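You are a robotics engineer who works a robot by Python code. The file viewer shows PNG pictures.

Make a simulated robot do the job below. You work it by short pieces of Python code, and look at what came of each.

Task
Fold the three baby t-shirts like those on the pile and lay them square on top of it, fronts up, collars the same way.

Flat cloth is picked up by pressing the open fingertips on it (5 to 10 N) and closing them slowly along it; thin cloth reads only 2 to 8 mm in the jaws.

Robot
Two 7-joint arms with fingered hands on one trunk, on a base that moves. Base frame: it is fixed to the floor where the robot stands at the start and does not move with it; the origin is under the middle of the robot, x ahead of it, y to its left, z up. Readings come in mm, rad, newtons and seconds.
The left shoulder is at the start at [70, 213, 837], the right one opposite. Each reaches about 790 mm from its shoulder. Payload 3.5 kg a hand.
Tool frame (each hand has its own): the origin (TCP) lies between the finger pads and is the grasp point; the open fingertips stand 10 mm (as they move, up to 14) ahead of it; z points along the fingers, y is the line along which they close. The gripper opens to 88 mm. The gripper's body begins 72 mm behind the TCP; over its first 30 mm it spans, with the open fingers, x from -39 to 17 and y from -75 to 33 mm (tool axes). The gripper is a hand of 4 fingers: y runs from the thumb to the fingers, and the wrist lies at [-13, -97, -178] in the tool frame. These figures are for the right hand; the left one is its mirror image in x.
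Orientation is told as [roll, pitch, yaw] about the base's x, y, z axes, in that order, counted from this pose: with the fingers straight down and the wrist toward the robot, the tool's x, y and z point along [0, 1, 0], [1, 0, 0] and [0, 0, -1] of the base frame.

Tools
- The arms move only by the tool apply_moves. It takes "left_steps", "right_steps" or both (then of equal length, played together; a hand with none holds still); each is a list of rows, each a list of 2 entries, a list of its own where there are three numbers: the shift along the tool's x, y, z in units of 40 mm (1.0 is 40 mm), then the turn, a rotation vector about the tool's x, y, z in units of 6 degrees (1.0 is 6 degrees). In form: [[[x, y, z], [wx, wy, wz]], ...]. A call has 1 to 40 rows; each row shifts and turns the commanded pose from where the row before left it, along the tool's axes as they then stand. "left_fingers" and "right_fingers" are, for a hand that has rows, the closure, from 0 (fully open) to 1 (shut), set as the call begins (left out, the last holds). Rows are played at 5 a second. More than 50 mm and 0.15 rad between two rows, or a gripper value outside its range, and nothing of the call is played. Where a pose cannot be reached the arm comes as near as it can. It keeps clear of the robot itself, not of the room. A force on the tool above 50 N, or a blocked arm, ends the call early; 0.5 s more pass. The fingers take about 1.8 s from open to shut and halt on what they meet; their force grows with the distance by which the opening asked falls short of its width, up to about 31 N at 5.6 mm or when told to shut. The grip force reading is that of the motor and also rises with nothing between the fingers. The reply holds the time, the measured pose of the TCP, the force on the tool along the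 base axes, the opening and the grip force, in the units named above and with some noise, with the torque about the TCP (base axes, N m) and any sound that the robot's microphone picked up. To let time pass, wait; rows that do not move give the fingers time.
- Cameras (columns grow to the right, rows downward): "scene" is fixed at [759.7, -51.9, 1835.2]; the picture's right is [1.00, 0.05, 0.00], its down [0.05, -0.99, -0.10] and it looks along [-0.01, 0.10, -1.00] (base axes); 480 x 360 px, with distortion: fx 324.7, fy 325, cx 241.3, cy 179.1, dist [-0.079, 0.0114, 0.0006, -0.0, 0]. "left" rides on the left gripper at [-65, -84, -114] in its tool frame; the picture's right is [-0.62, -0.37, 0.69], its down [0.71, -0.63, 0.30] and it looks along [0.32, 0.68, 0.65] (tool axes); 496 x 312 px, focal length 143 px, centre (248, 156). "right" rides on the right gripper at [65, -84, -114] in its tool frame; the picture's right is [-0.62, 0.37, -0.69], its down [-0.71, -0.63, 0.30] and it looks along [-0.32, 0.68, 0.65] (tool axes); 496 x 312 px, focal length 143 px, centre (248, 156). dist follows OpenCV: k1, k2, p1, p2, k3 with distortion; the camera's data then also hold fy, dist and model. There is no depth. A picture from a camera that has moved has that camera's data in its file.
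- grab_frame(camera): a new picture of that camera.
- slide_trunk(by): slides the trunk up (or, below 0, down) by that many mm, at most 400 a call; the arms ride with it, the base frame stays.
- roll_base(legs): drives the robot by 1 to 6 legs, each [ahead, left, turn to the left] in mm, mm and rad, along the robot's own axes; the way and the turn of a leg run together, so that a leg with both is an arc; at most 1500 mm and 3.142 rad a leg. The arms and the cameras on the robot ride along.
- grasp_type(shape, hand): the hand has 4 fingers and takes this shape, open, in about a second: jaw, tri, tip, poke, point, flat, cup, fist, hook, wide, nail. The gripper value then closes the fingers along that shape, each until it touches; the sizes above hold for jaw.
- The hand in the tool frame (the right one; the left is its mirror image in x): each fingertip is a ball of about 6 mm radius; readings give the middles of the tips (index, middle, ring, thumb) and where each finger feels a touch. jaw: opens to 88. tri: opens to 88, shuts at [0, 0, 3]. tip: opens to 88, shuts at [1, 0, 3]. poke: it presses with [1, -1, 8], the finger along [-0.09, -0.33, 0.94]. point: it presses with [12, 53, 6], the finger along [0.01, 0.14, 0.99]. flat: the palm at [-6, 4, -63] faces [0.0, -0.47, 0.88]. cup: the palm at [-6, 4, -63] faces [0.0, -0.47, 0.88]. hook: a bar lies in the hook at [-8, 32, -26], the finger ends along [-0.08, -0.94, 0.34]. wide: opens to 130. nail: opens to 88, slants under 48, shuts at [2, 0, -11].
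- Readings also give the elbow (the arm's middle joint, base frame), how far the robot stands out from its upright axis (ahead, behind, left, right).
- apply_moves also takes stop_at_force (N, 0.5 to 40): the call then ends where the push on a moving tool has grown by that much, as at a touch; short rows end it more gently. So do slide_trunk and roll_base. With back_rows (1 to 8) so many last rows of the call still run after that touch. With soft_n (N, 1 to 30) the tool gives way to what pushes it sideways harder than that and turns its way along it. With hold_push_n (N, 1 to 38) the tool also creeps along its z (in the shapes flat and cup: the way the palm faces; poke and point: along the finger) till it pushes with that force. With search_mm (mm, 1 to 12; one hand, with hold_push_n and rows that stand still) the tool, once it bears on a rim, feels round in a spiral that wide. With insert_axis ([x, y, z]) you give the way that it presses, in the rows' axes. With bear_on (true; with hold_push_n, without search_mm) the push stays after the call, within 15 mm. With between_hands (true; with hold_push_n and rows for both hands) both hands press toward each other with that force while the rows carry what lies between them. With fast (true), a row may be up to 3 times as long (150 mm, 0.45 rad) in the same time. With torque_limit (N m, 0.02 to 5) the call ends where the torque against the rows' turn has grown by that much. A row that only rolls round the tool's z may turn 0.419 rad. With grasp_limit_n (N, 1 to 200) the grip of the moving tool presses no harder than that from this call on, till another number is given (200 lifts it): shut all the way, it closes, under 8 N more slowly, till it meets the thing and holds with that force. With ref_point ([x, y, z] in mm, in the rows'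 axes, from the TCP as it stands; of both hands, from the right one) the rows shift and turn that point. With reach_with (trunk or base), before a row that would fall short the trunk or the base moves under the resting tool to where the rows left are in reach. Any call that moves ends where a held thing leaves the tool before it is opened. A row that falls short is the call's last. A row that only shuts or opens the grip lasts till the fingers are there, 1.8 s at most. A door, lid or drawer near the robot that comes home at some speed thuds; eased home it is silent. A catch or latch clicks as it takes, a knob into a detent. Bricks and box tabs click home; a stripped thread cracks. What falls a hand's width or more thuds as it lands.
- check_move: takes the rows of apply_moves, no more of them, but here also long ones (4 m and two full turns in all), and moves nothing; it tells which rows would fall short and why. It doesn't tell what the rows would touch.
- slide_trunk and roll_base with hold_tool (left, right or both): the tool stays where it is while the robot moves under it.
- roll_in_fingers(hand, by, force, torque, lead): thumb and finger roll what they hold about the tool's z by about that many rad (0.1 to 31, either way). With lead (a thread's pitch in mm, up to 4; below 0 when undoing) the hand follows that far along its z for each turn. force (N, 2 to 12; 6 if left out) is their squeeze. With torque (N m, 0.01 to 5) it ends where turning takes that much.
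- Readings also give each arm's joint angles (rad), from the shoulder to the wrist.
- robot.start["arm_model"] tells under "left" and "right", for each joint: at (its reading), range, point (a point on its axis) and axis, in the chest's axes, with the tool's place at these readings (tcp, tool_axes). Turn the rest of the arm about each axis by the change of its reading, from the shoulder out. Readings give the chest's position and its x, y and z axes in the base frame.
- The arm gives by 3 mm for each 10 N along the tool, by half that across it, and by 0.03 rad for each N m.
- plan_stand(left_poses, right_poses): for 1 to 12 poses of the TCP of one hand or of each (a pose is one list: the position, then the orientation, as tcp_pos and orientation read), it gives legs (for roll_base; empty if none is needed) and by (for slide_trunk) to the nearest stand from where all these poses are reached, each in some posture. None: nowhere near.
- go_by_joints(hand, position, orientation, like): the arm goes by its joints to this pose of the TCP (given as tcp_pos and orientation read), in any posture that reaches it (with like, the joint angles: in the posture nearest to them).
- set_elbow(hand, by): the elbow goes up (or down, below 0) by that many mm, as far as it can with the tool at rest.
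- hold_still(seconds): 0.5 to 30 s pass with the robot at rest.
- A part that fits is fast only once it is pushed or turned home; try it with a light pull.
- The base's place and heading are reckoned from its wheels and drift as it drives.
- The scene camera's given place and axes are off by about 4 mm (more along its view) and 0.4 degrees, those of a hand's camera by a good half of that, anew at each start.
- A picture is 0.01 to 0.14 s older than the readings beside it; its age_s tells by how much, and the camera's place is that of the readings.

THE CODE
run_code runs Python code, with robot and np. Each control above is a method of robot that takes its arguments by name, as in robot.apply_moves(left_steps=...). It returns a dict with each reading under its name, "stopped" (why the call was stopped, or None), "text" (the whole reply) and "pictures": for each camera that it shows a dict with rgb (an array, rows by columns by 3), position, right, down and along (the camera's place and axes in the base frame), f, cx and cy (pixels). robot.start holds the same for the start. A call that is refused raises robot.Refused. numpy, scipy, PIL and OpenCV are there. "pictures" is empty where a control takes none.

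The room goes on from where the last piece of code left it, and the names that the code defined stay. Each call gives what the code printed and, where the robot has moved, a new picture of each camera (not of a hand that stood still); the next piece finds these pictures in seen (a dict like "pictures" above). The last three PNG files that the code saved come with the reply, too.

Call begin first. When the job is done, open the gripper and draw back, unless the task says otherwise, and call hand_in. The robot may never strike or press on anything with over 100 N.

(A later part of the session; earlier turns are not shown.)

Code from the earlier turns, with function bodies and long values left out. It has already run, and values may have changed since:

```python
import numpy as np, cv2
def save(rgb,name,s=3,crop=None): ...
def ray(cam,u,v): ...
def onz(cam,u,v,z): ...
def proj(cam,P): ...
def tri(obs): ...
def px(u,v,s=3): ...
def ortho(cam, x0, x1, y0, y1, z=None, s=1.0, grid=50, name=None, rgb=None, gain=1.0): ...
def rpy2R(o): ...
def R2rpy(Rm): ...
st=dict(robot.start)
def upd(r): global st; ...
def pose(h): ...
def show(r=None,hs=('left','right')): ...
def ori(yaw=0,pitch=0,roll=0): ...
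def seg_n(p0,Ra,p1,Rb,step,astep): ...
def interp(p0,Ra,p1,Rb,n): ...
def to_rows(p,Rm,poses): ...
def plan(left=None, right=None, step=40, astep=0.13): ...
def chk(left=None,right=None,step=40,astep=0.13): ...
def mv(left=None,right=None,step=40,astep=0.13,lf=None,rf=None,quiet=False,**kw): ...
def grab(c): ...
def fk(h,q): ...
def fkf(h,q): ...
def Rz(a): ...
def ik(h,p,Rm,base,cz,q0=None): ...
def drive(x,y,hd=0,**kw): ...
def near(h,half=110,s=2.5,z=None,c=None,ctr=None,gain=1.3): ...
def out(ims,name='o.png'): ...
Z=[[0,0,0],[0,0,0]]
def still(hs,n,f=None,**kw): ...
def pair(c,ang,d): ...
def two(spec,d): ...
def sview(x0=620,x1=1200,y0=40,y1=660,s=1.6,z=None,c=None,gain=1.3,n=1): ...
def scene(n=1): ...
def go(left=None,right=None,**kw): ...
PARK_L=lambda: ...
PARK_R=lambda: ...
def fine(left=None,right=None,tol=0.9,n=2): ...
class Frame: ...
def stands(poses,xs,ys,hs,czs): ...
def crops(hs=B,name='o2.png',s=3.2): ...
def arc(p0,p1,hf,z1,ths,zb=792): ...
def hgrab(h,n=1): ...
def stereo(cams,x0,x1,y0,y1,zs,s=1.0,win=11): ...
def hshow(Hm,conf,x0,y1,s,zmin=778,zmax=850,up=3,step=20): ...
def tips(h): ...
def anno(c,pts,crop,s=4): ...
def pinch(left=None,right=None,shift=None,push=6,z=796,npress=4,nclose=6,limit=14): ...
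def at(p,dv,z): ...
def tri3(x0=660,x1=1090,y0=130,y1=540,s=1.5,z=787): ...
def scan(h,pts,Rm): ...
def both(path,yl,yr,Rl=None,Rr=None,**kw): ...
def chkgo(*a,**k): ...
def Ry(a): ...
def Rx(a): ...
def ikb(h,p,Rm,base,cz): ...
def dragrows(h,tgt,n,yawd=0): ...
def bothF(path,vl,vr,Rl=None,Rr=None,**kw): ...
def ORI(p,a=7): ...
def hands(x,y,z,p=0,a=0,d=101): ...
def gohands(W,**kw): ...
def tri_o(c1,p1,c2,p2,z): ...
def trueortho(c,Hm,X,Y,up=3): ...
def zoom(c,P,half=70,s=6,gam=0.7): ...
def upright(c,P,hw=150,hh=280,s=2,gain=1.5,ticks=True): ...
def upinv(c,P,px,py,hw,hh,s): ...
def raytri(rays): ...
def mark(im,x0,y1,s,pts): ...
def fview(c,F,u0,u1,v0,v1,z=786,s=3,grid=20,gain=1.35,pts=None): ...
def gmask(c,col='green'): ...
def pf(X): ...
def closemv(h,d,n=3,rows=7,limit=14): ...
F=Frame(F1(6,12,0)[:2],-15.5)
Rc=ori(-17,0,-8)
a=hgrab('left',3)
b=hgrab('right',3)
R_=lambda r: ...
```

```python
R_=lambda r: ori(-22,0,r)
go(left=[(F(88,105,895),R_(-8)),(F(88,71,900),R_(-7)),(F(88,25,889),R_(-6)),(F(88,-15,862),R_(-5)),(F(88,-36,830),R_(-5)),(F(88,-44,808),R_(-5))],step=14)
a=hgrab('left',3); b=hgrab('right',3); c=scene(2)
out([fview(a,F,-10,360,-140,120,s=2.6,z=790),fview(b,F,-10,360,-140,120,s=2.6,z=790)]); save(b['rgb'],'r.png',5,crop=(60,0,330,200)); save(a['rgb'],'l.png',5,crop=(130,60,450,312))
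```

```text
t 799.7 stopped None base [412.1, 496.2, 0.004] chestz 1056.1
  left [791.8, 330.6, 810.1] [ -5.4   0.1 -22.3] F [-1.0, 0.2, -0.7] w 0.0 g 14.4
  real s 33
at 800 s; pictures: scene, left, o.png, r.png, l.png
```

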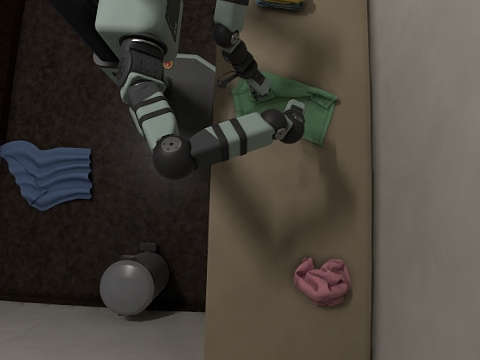

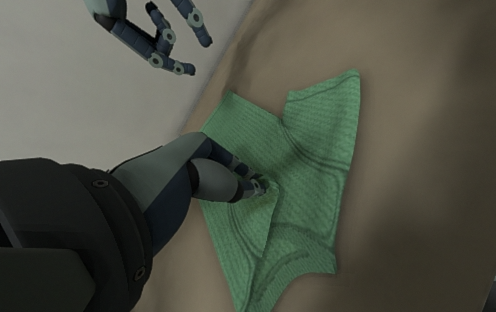

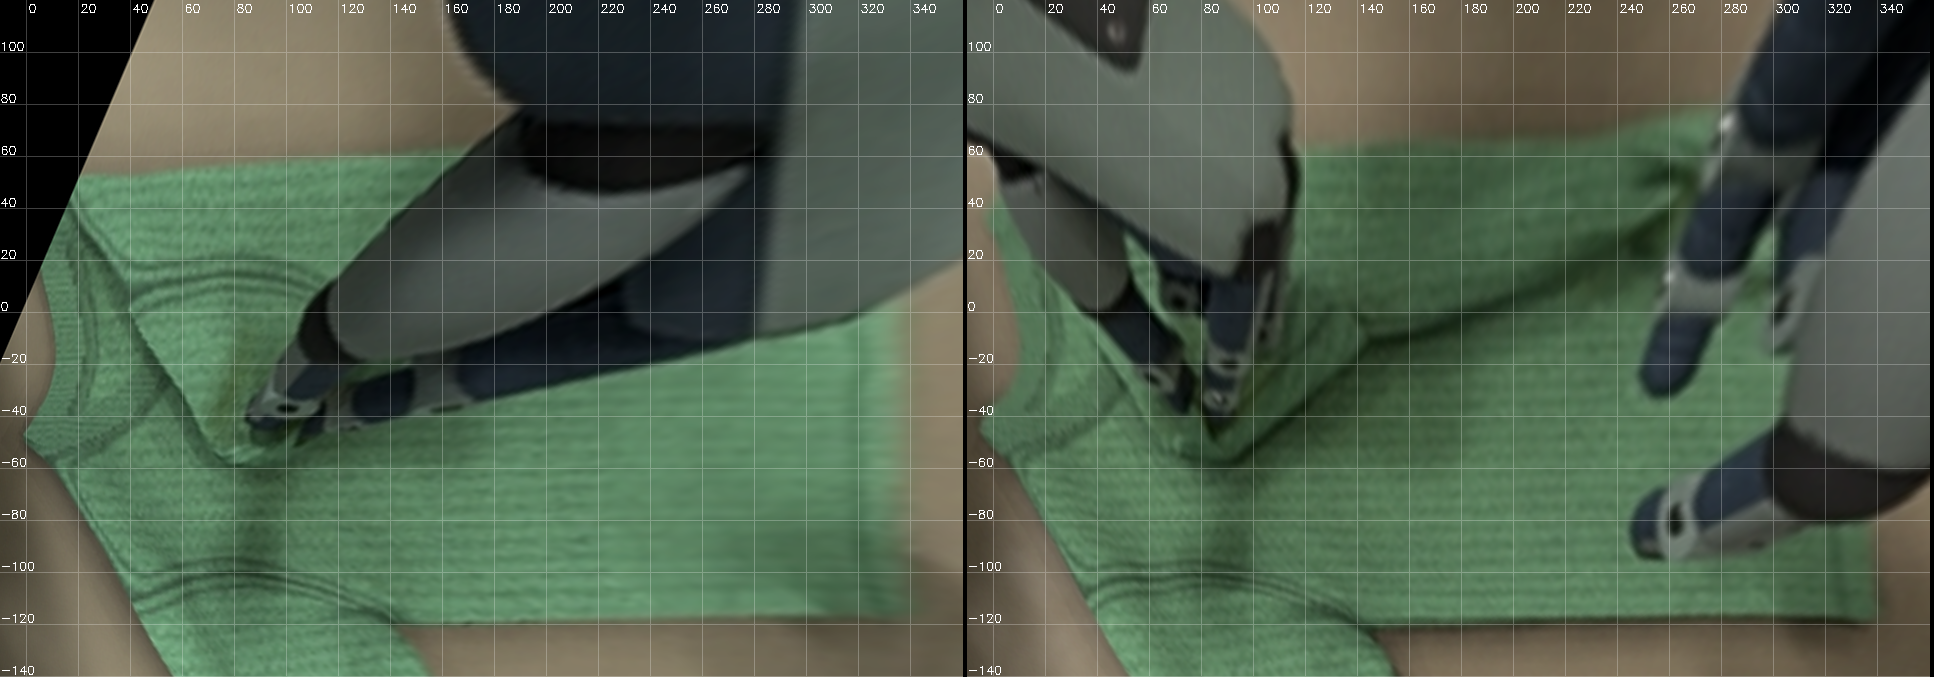

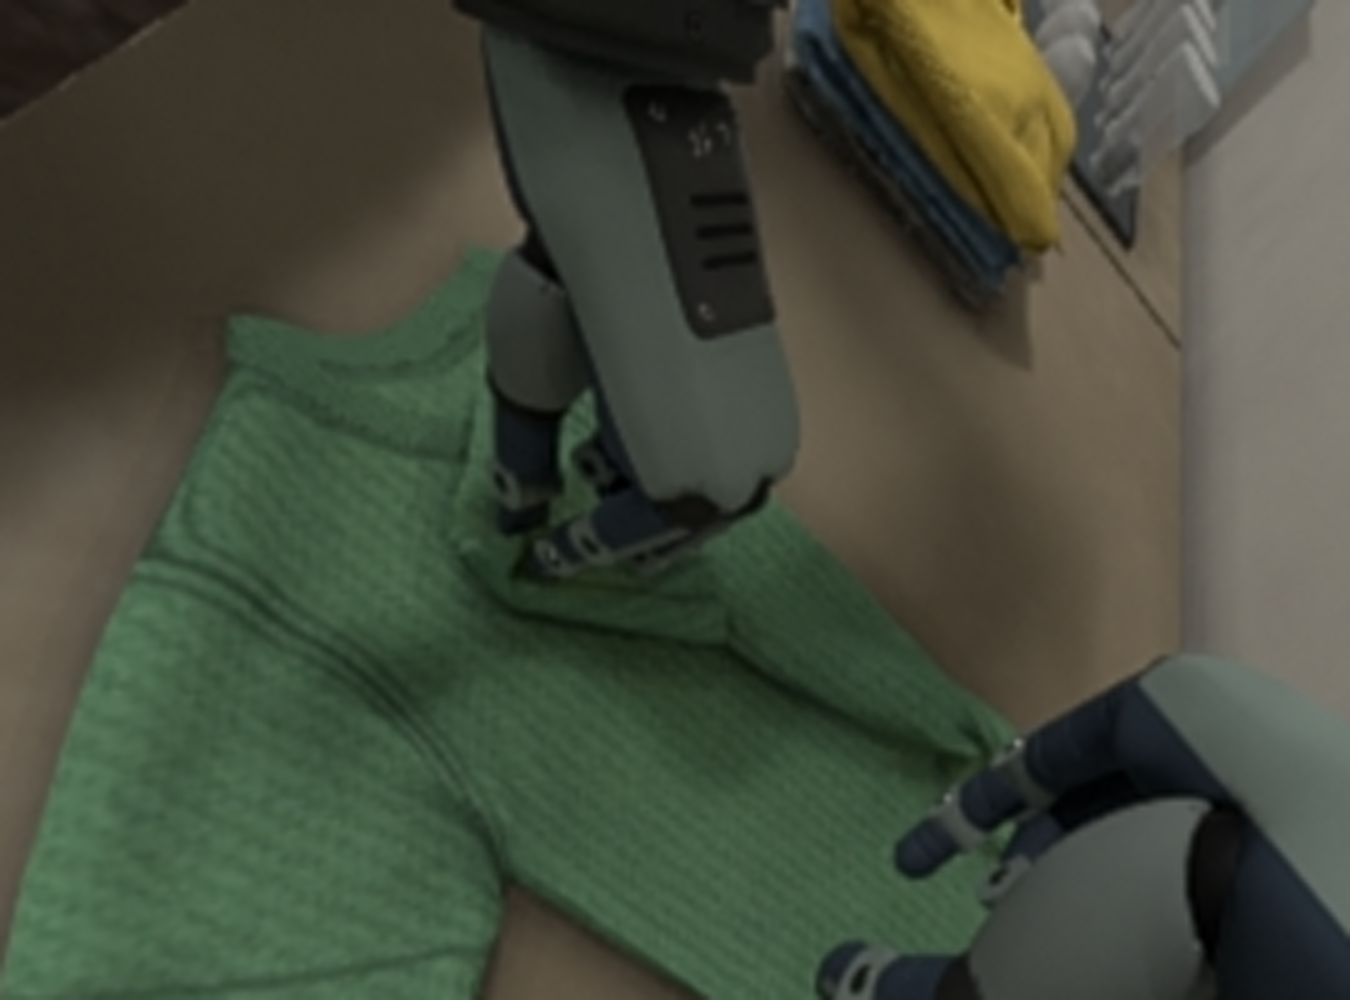

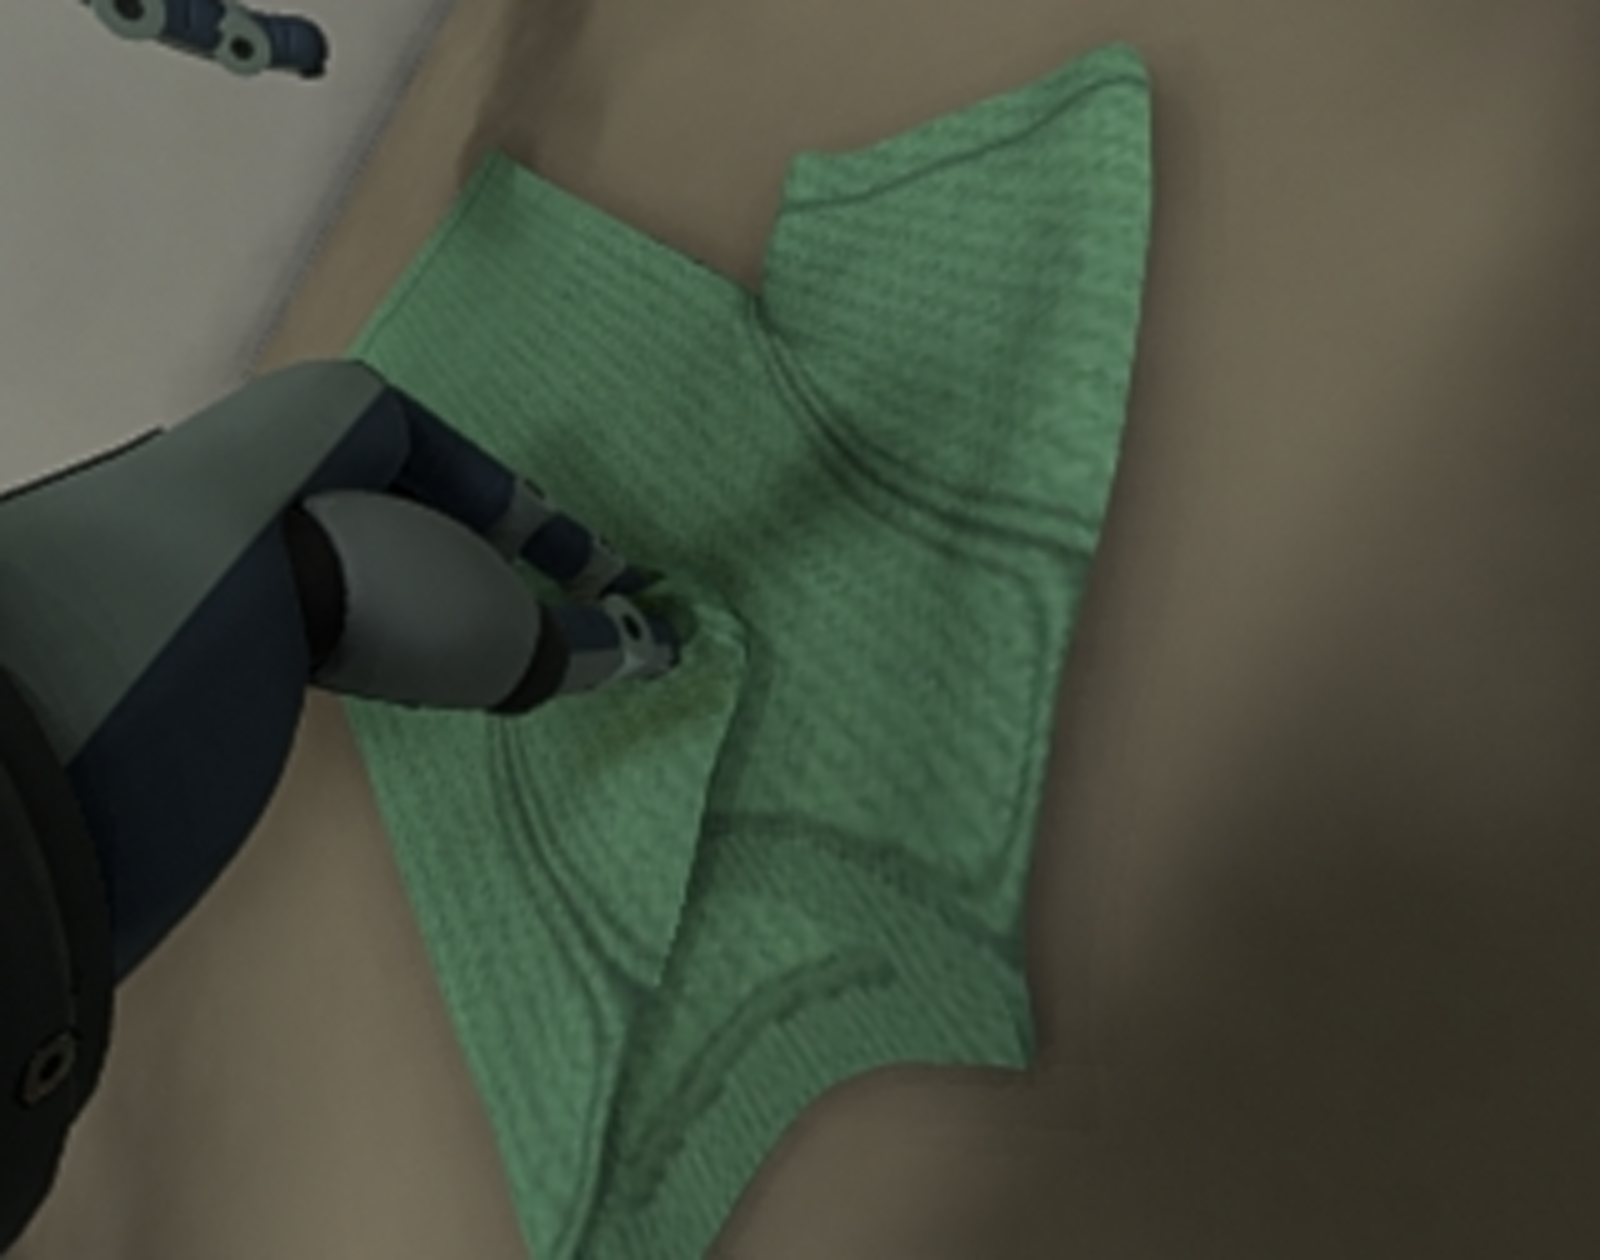

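```python
go(left=[(F(88,-15,835),R_(-5)),(F(88,25,870),R_(-5)),(F(88,62,895),R_(-5))],right=[(F(200,-130,900),ori(70,5,0)),(F(200,-150,905),ori(70,5,0)),(F(200,-170,910),ori(70,5,0))],step=14)
go(left=[(F(88,50,884),R_(-5)),(F(88,15,850),R_(-5)),(F(88,-15,820),R_(-5)),(F(88,-30,806),R_(-5))],step=12)
a=hgrab('left',3); b=hgrab('right',3); c=scene(2)
out([fview(a,F,-10,360,-140,120,s=2.6,z=790),fview(b,F,-10,360,-140,120,s=2.6,z=790)]); save(b['rgb'],'r.png',5,crop=(60,0,330,200))
```

```text
t 802.4 stopped None base [412.1, 496.2, 0.004] chestz 1056.1
  left [821.2, 436.3, 895.5] [ -4.7   0.1 -21.7] F [0.0, 0.4, 0.5] w 0.0 g 13.7
  right [867.5, 181.8, 909.0] [ 0.2  5.1 70.1] F [0.0, -0.1, 0.0] w 22.8 g 0.0
  real s 19
t 805.5 stopped None base [412.1, 496.2, 0.004] chestz 1057.2
  left [798.9, 346.2, 806.3] [ -5.1  -0.1 -21.8] F [0.4, -0.1, -0.2] w 0.0 g 14.0
  real s 28
at 806 s; pictures: scene, right, left, o.png, r.png
```

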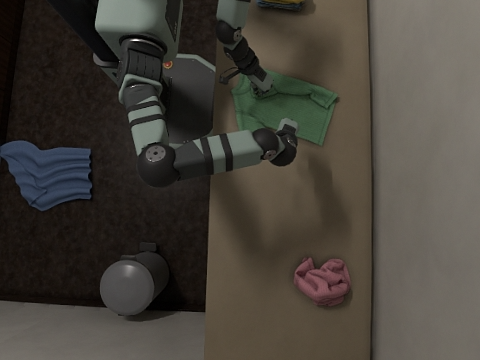

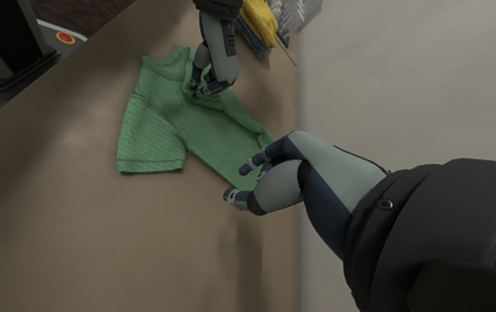

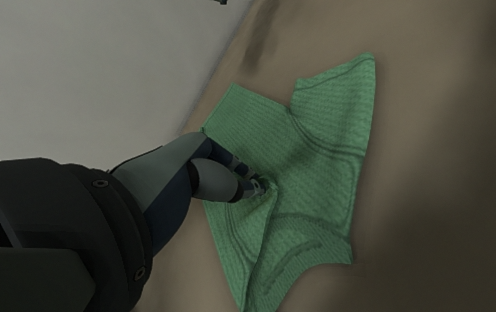

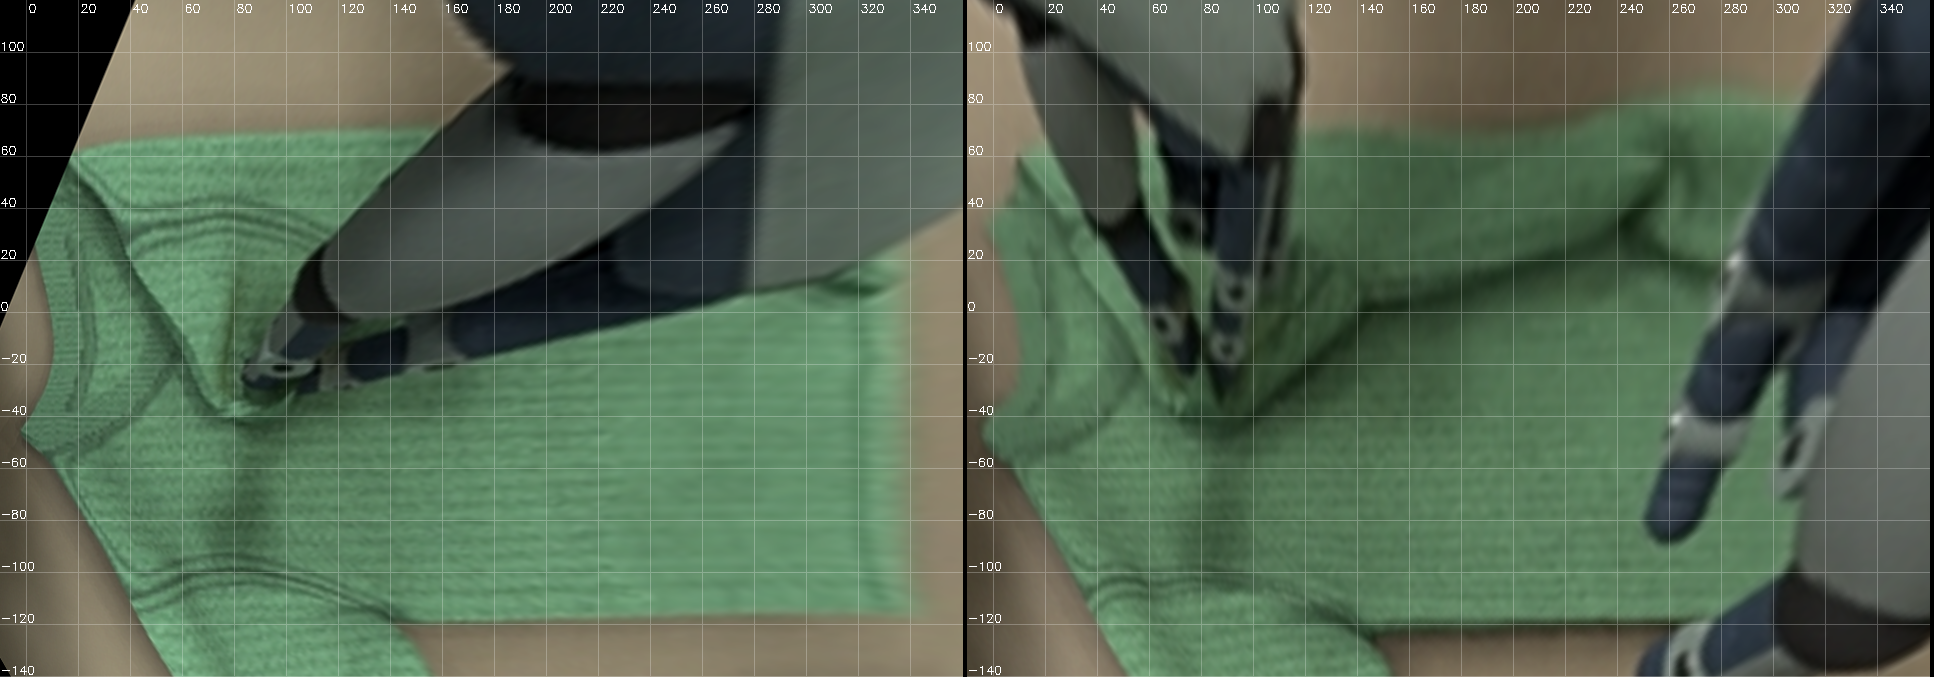

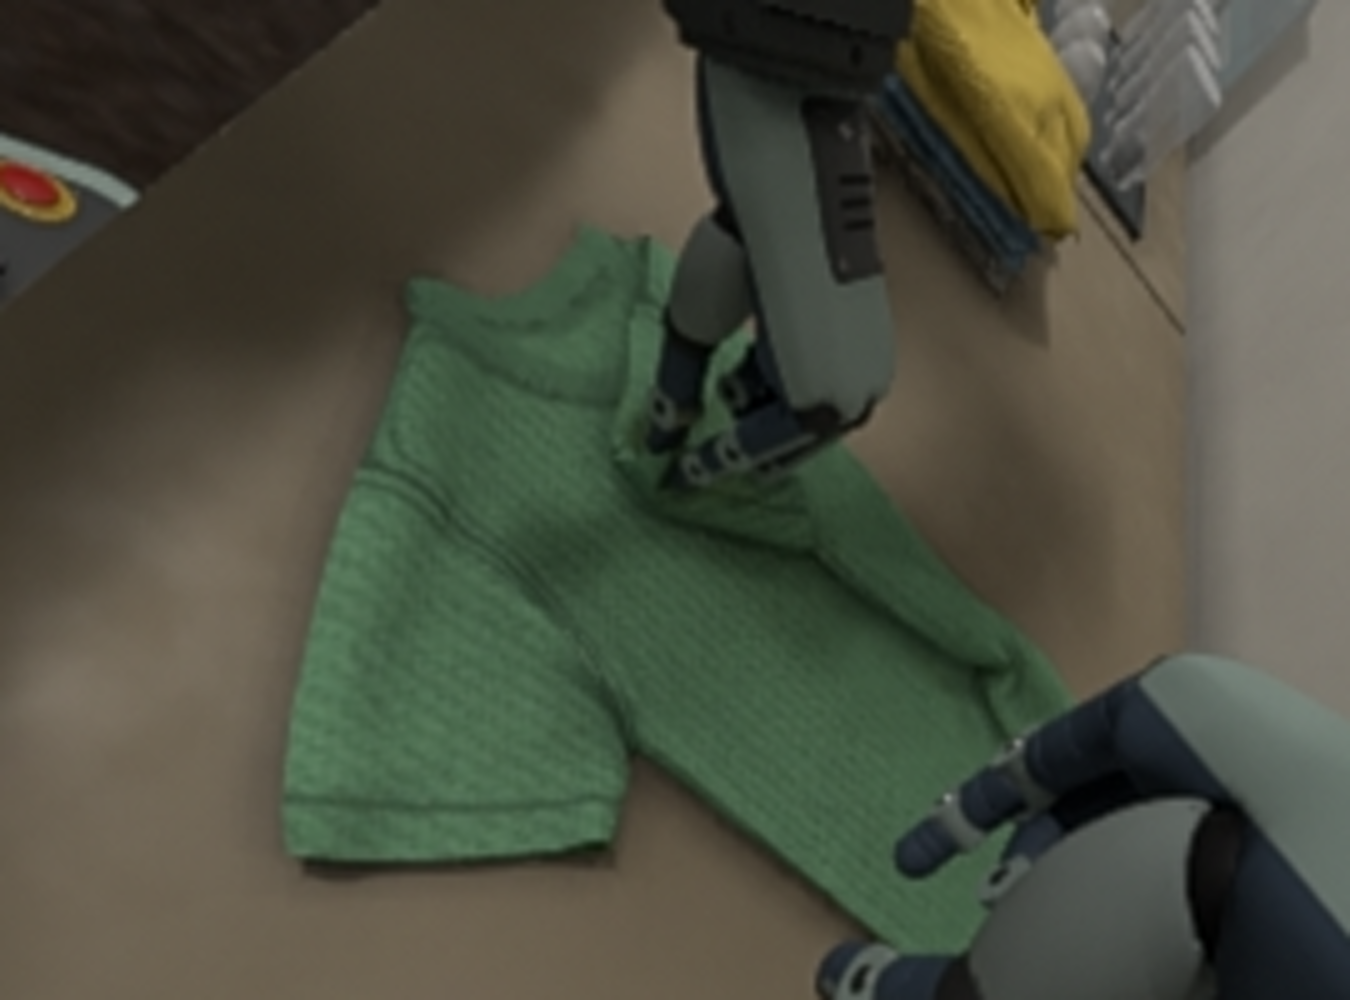

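```python
go(left=[(F(88,-42,801),R_(-5))],step=8,quiet=True)
still(('left',),6,f=0.74)
go(left=[(F(88,-52,806),R_(-5)),(F(88,-58,830),R_(-5)),(F(130,20,890),ori(-50,0,0)),(F(260,150,890),ori(-90,0,5))],step=16)
go(right=[(F(200,-260,930),ori(40,0,0))],quiet=True)
a=hgrab('left',3); b=hgrab('right',3); c=scene(3)
out([fview(c,F,-20,370,-230,120,s=2.5,z=788),fview(b,F,-20,370,-230,120,s=2.5,z=788)]); save(a['rgb'],'l.png',5,crop=(180,0,496,220))
```

```text
t 813.1 stopped None base [412.1, 496.2, 0.005] chestz 1056.6
  left [1010.9, 474.2, 891.9] [  5.3  -0.1 -90.4] F [-0.9, 0.3, -0.2] w 24.3 g 0.1
  real s 13
at 815 s; pictures: scene, right, left, o.png, l.png
```

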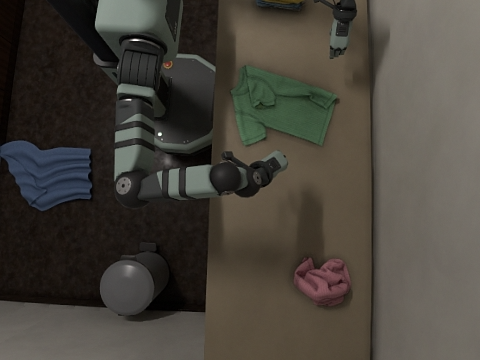

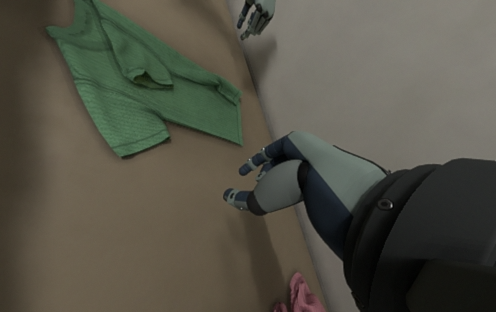

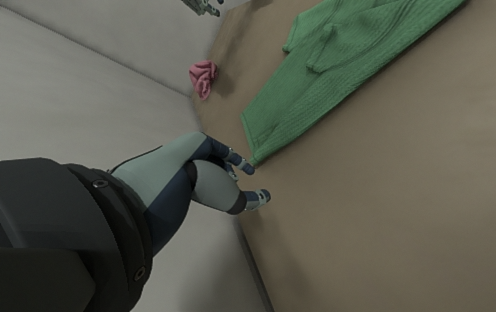

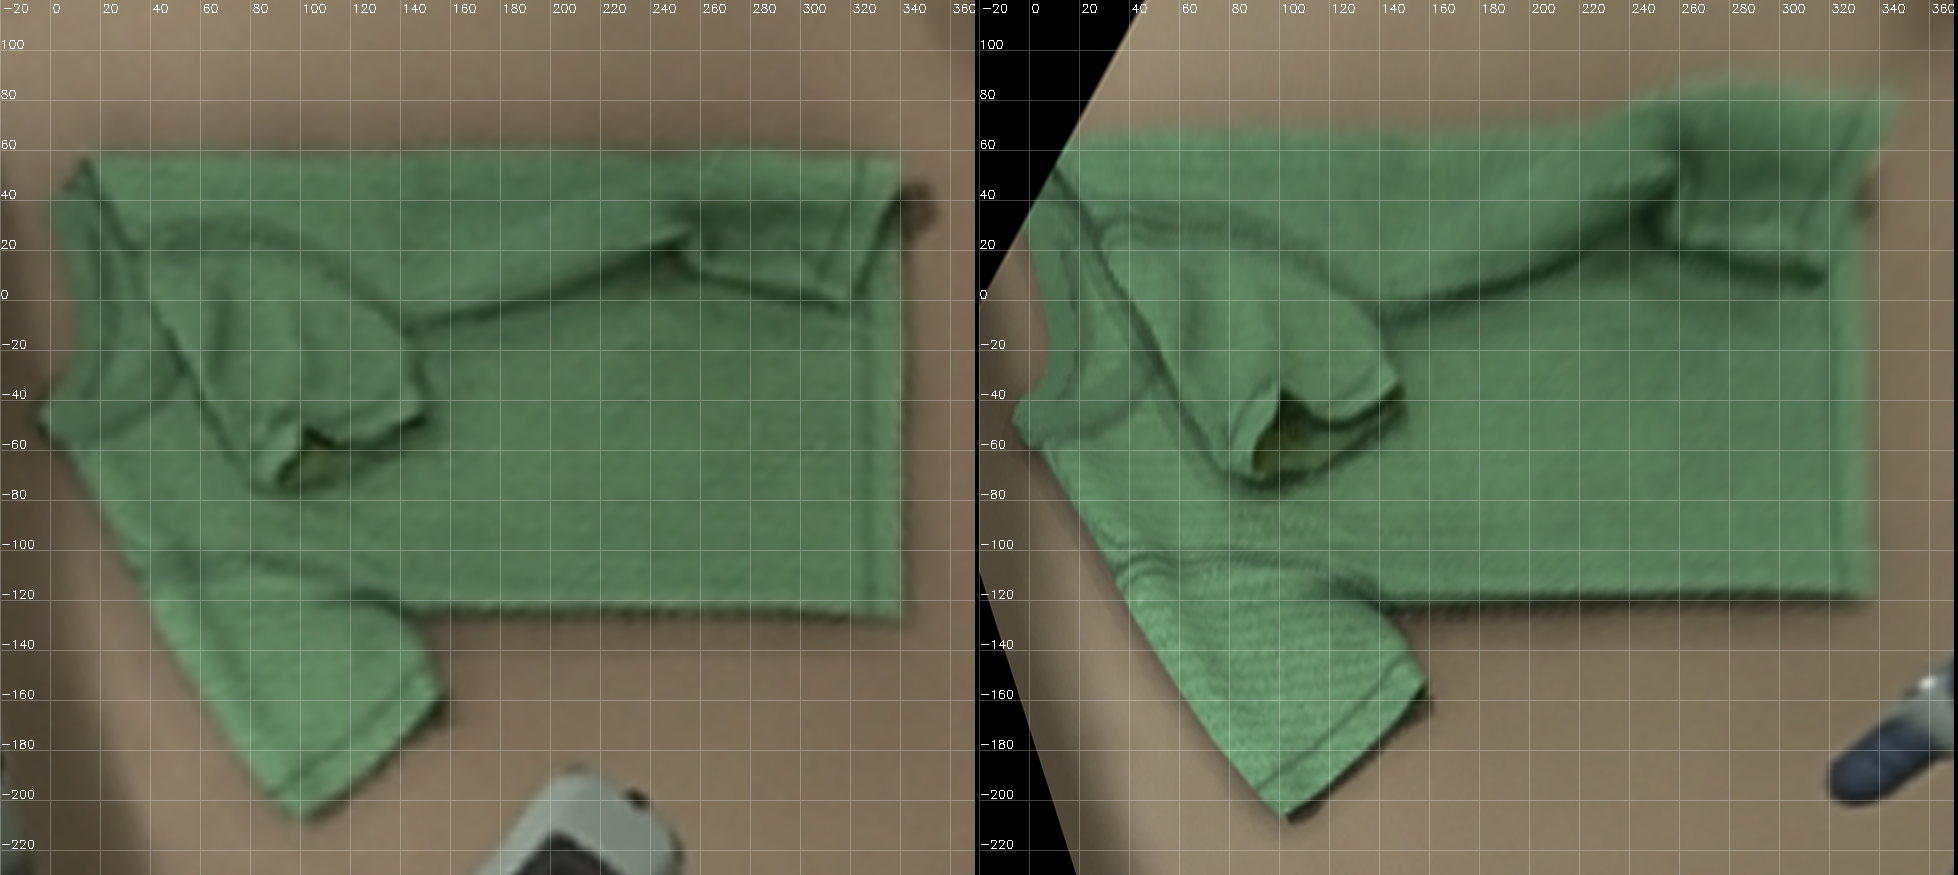

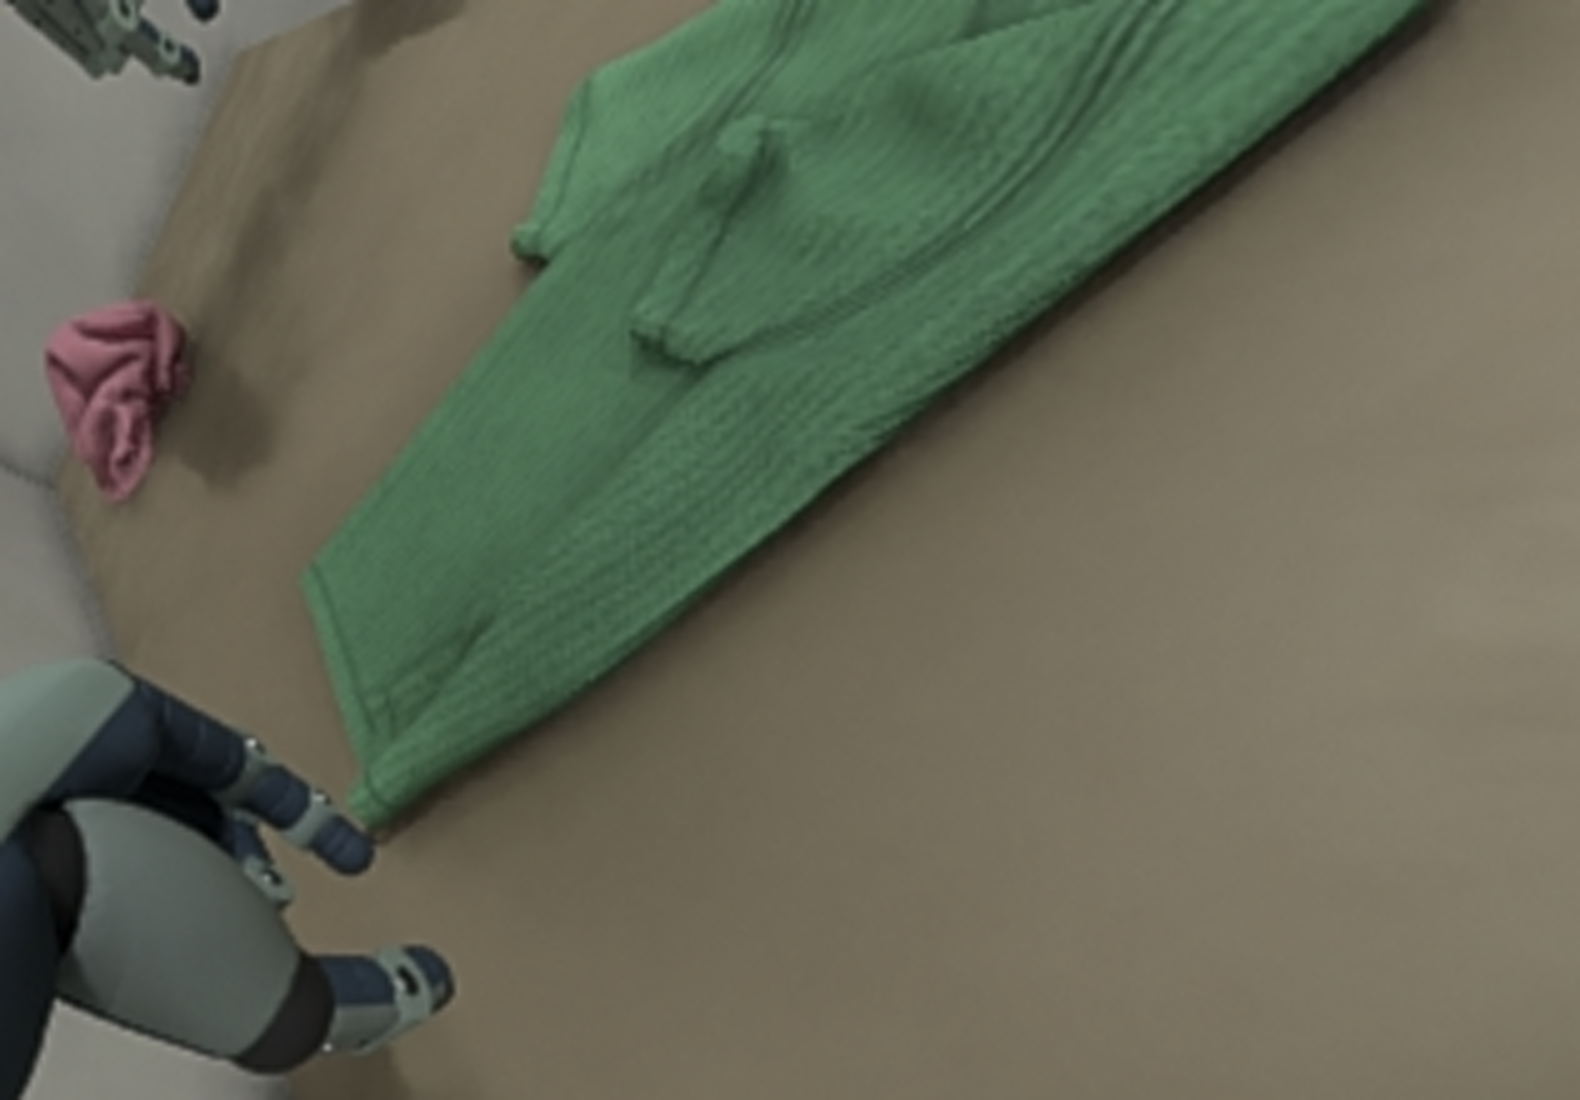

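```python
cams=[]
for u_,v_,yw in [(300,-90,60),(330,-60,85),(220,-90,70),(150,-130,60),(190,-120,90)]:
    go(right=[(F(u_,v_,850),ori(yw,-10,-5))],quiet=True); cams.append(hgrab('right',3))
Ph=F(300,10,795); Ps=F(110,-55,797)
out([upright(cams[0],Ph,60,35,7),upright(cams[1],Ph,60,35,7)],'h.png')
out([upright(cams[3],Ps,60,35,7),upright(cams[4],Ps,60,35,7)],'s.png')
```

```text
at 821 s; pictures: scene, right, h.png, s.png
```

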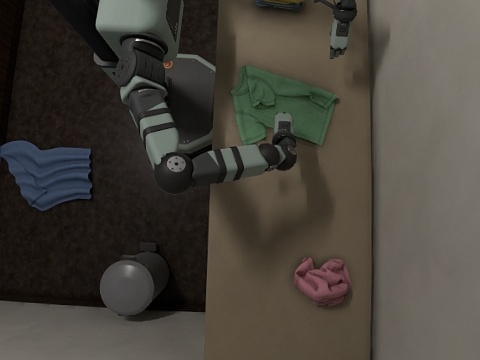

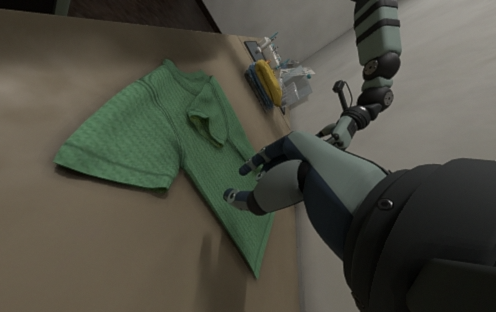

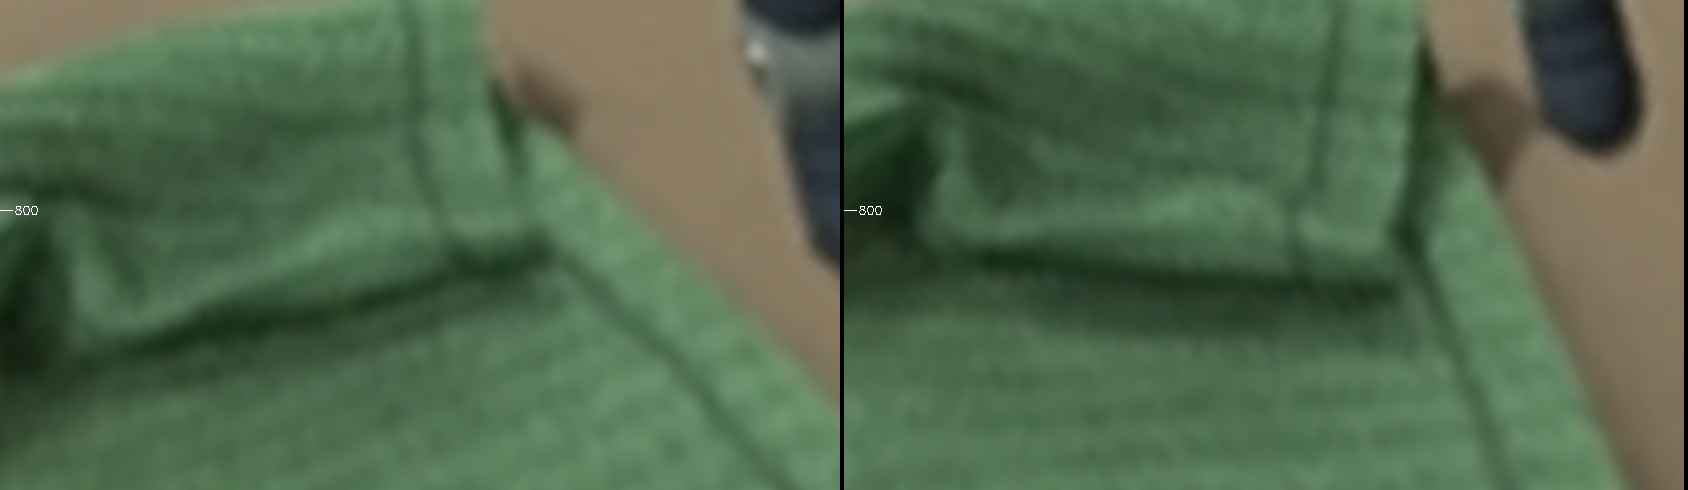

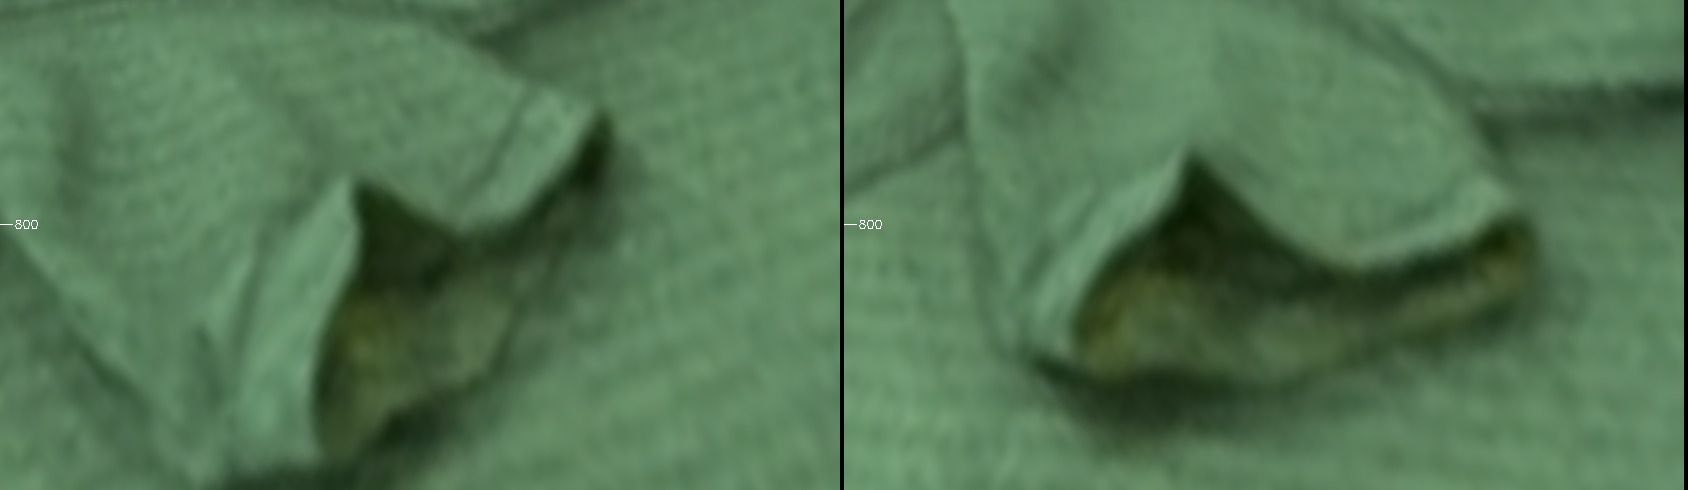

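```python
for nm,p1,p2 in [('stitch top',(445,232),(1298-844,225)),('corner',(545,240),(1395-844,270)),('stitch up',(410,60),(1332-844,50)),('body stitch',(700,400),(1470-844,380))]:
    X_,e=raytri([upinv(cams[0],Ph,*p1,60,35,7),upinv(cams[1],Ph,*p2,60,35,7)]); print(nm,pf(X_),e)
for nm,p1,p2 in [('peak',(350,180),(1190-844,152)),('tip',(320,455),(1075-844,355)),('low',(600,115),(1520-844,215))]:
    X_,e=raytri([upinv(cams[3],Ps,*p1,60,35,7),upinv(cams[4],Ps,*p2,60,35,7)]); print(nm,pf(X_),e)
```

```text
stitch top [305.3  12.5 794.3] [0.8, 0.8]
corner [318.1   5.3 792.9] [0.4, 0.4]
stitch up [315.5  41.8 800.6] [0.3, 0.3]
body stitch [320.4 -24.3 797.1] [5.6, 5.6]
peak [ 99.4 -55.7 809.6] [0.2, 0.2]
tip [ 89.3 -76.9 796.4] [0.1, 0.1]
low [145.9 -42.9 797.3] [0.1, 0.1]
at 821 s; pictures: none, as the robot has not moved
```

```python
Rt=ori(72,-10,0); Rc=ori(-25,0,-7)
go(left=[(F(150,60,890),ori(-55,0,0)),(F(96,-52,840),Rc)],right=[(F(290,-30,860),Rt),(F(304,13,825),Rt)],lf=0.72,rf=0.72)
go(left=[(F(96,-52,801),Rc)],right=[(F(304,13,796.5),Rt)],step=10)
print([pf(np.array(q)) for q in tips('left')],[pf(np.array(q)) for q in tips('right')])
upd(robot.apply_moves(left_steps=[Z]*7,right_steps=[Z]*7,left_fingers=1.0,right_fingers=1.0,grasp_limit_n=14)); show(); print(st['left_fingertips'][::3],st['right_fingertips'][::3])
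go(left=[(F(95,-25,830),Rc)],right=[(F(310,28,812),Rt)],step=10)
a=hgrab('left',3); b=hgrab('right',3)
save(b['rgb'],'r.png',4,crop=(0,0,330,280)); save(a['rgb'],'l.png',5,crop=(130,60,450,312))
```

```text
t 823.4 stopped None base [412.1, 496.2, 0.004] chestz 1057.2
  left [796.8, 320.8, 839.9] [ -7.2  -0.2 -24.7] F [-0.3, 0.5, -0.6] w 24.3 g 0.1
  right [1017.0, 330.6, 823.1] [ 0.2 -9.6 71.8] F [-0.3, 0.7, 0.1] w 25.9 g 0.1
  real s 3
t 824.6 stopped None base [412.1, 496.2, 0.004] chestz 1057.2
  left [801.2, 326.1, 801.7] [ -6.8   0.1 -25. ] F [0.3, -0.4, 0.0] w 24.3 g 0.0
  right [1016.6, 328.3, 798.0] [  0.1 -10.4  71.8] F [0.0, 0.6, 0.1] w 25.9 g 0.0
  real s 5
[array([115.4, -52.5, 798.5]), array([ 79.7, -45.8, 798.9])] [array([305.9,  28.9, 798.4]), array([303.4,  -7.9, 792.6])]
t 826.7 stopped None base [412.1, 496.2, 0.005] chestz 1057.2
  left [801.0, 326.1, 801.8] [ -6.6   0.1 -25. ] F [-0.9, -0.2, 0.2] w 0.0 g 14.3
  right [1016.7, 327.9, 797.8] [  0.1 -10.4  71.8] F [0.6, 0.5, 0.7] w 0.1 g 14.2
[[-3.6, -0.3, 2.5], [5.4, 1.0, 2.2]] [[2.0, -2.0, 2.6], [-5.3, -1.6, 2.1]]
t 828.1 stopped None base [412.1, 496.2, 0.004] chestz 1057.2
  left [802.6, 349.4, 829.7] [ -7.   -0.1 -25.1] F [-0.6, -0.9, 0.2] w 0.0 g 14.2
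  right [1026.6, 343.8, 811.4] [-0.1 -9.7 71.9] F [0.3, -0.5, 0.2] w 0.1 g 14.0
  real s 13
at 828 s; pictures: scene, right, left, r.png, l.png
```

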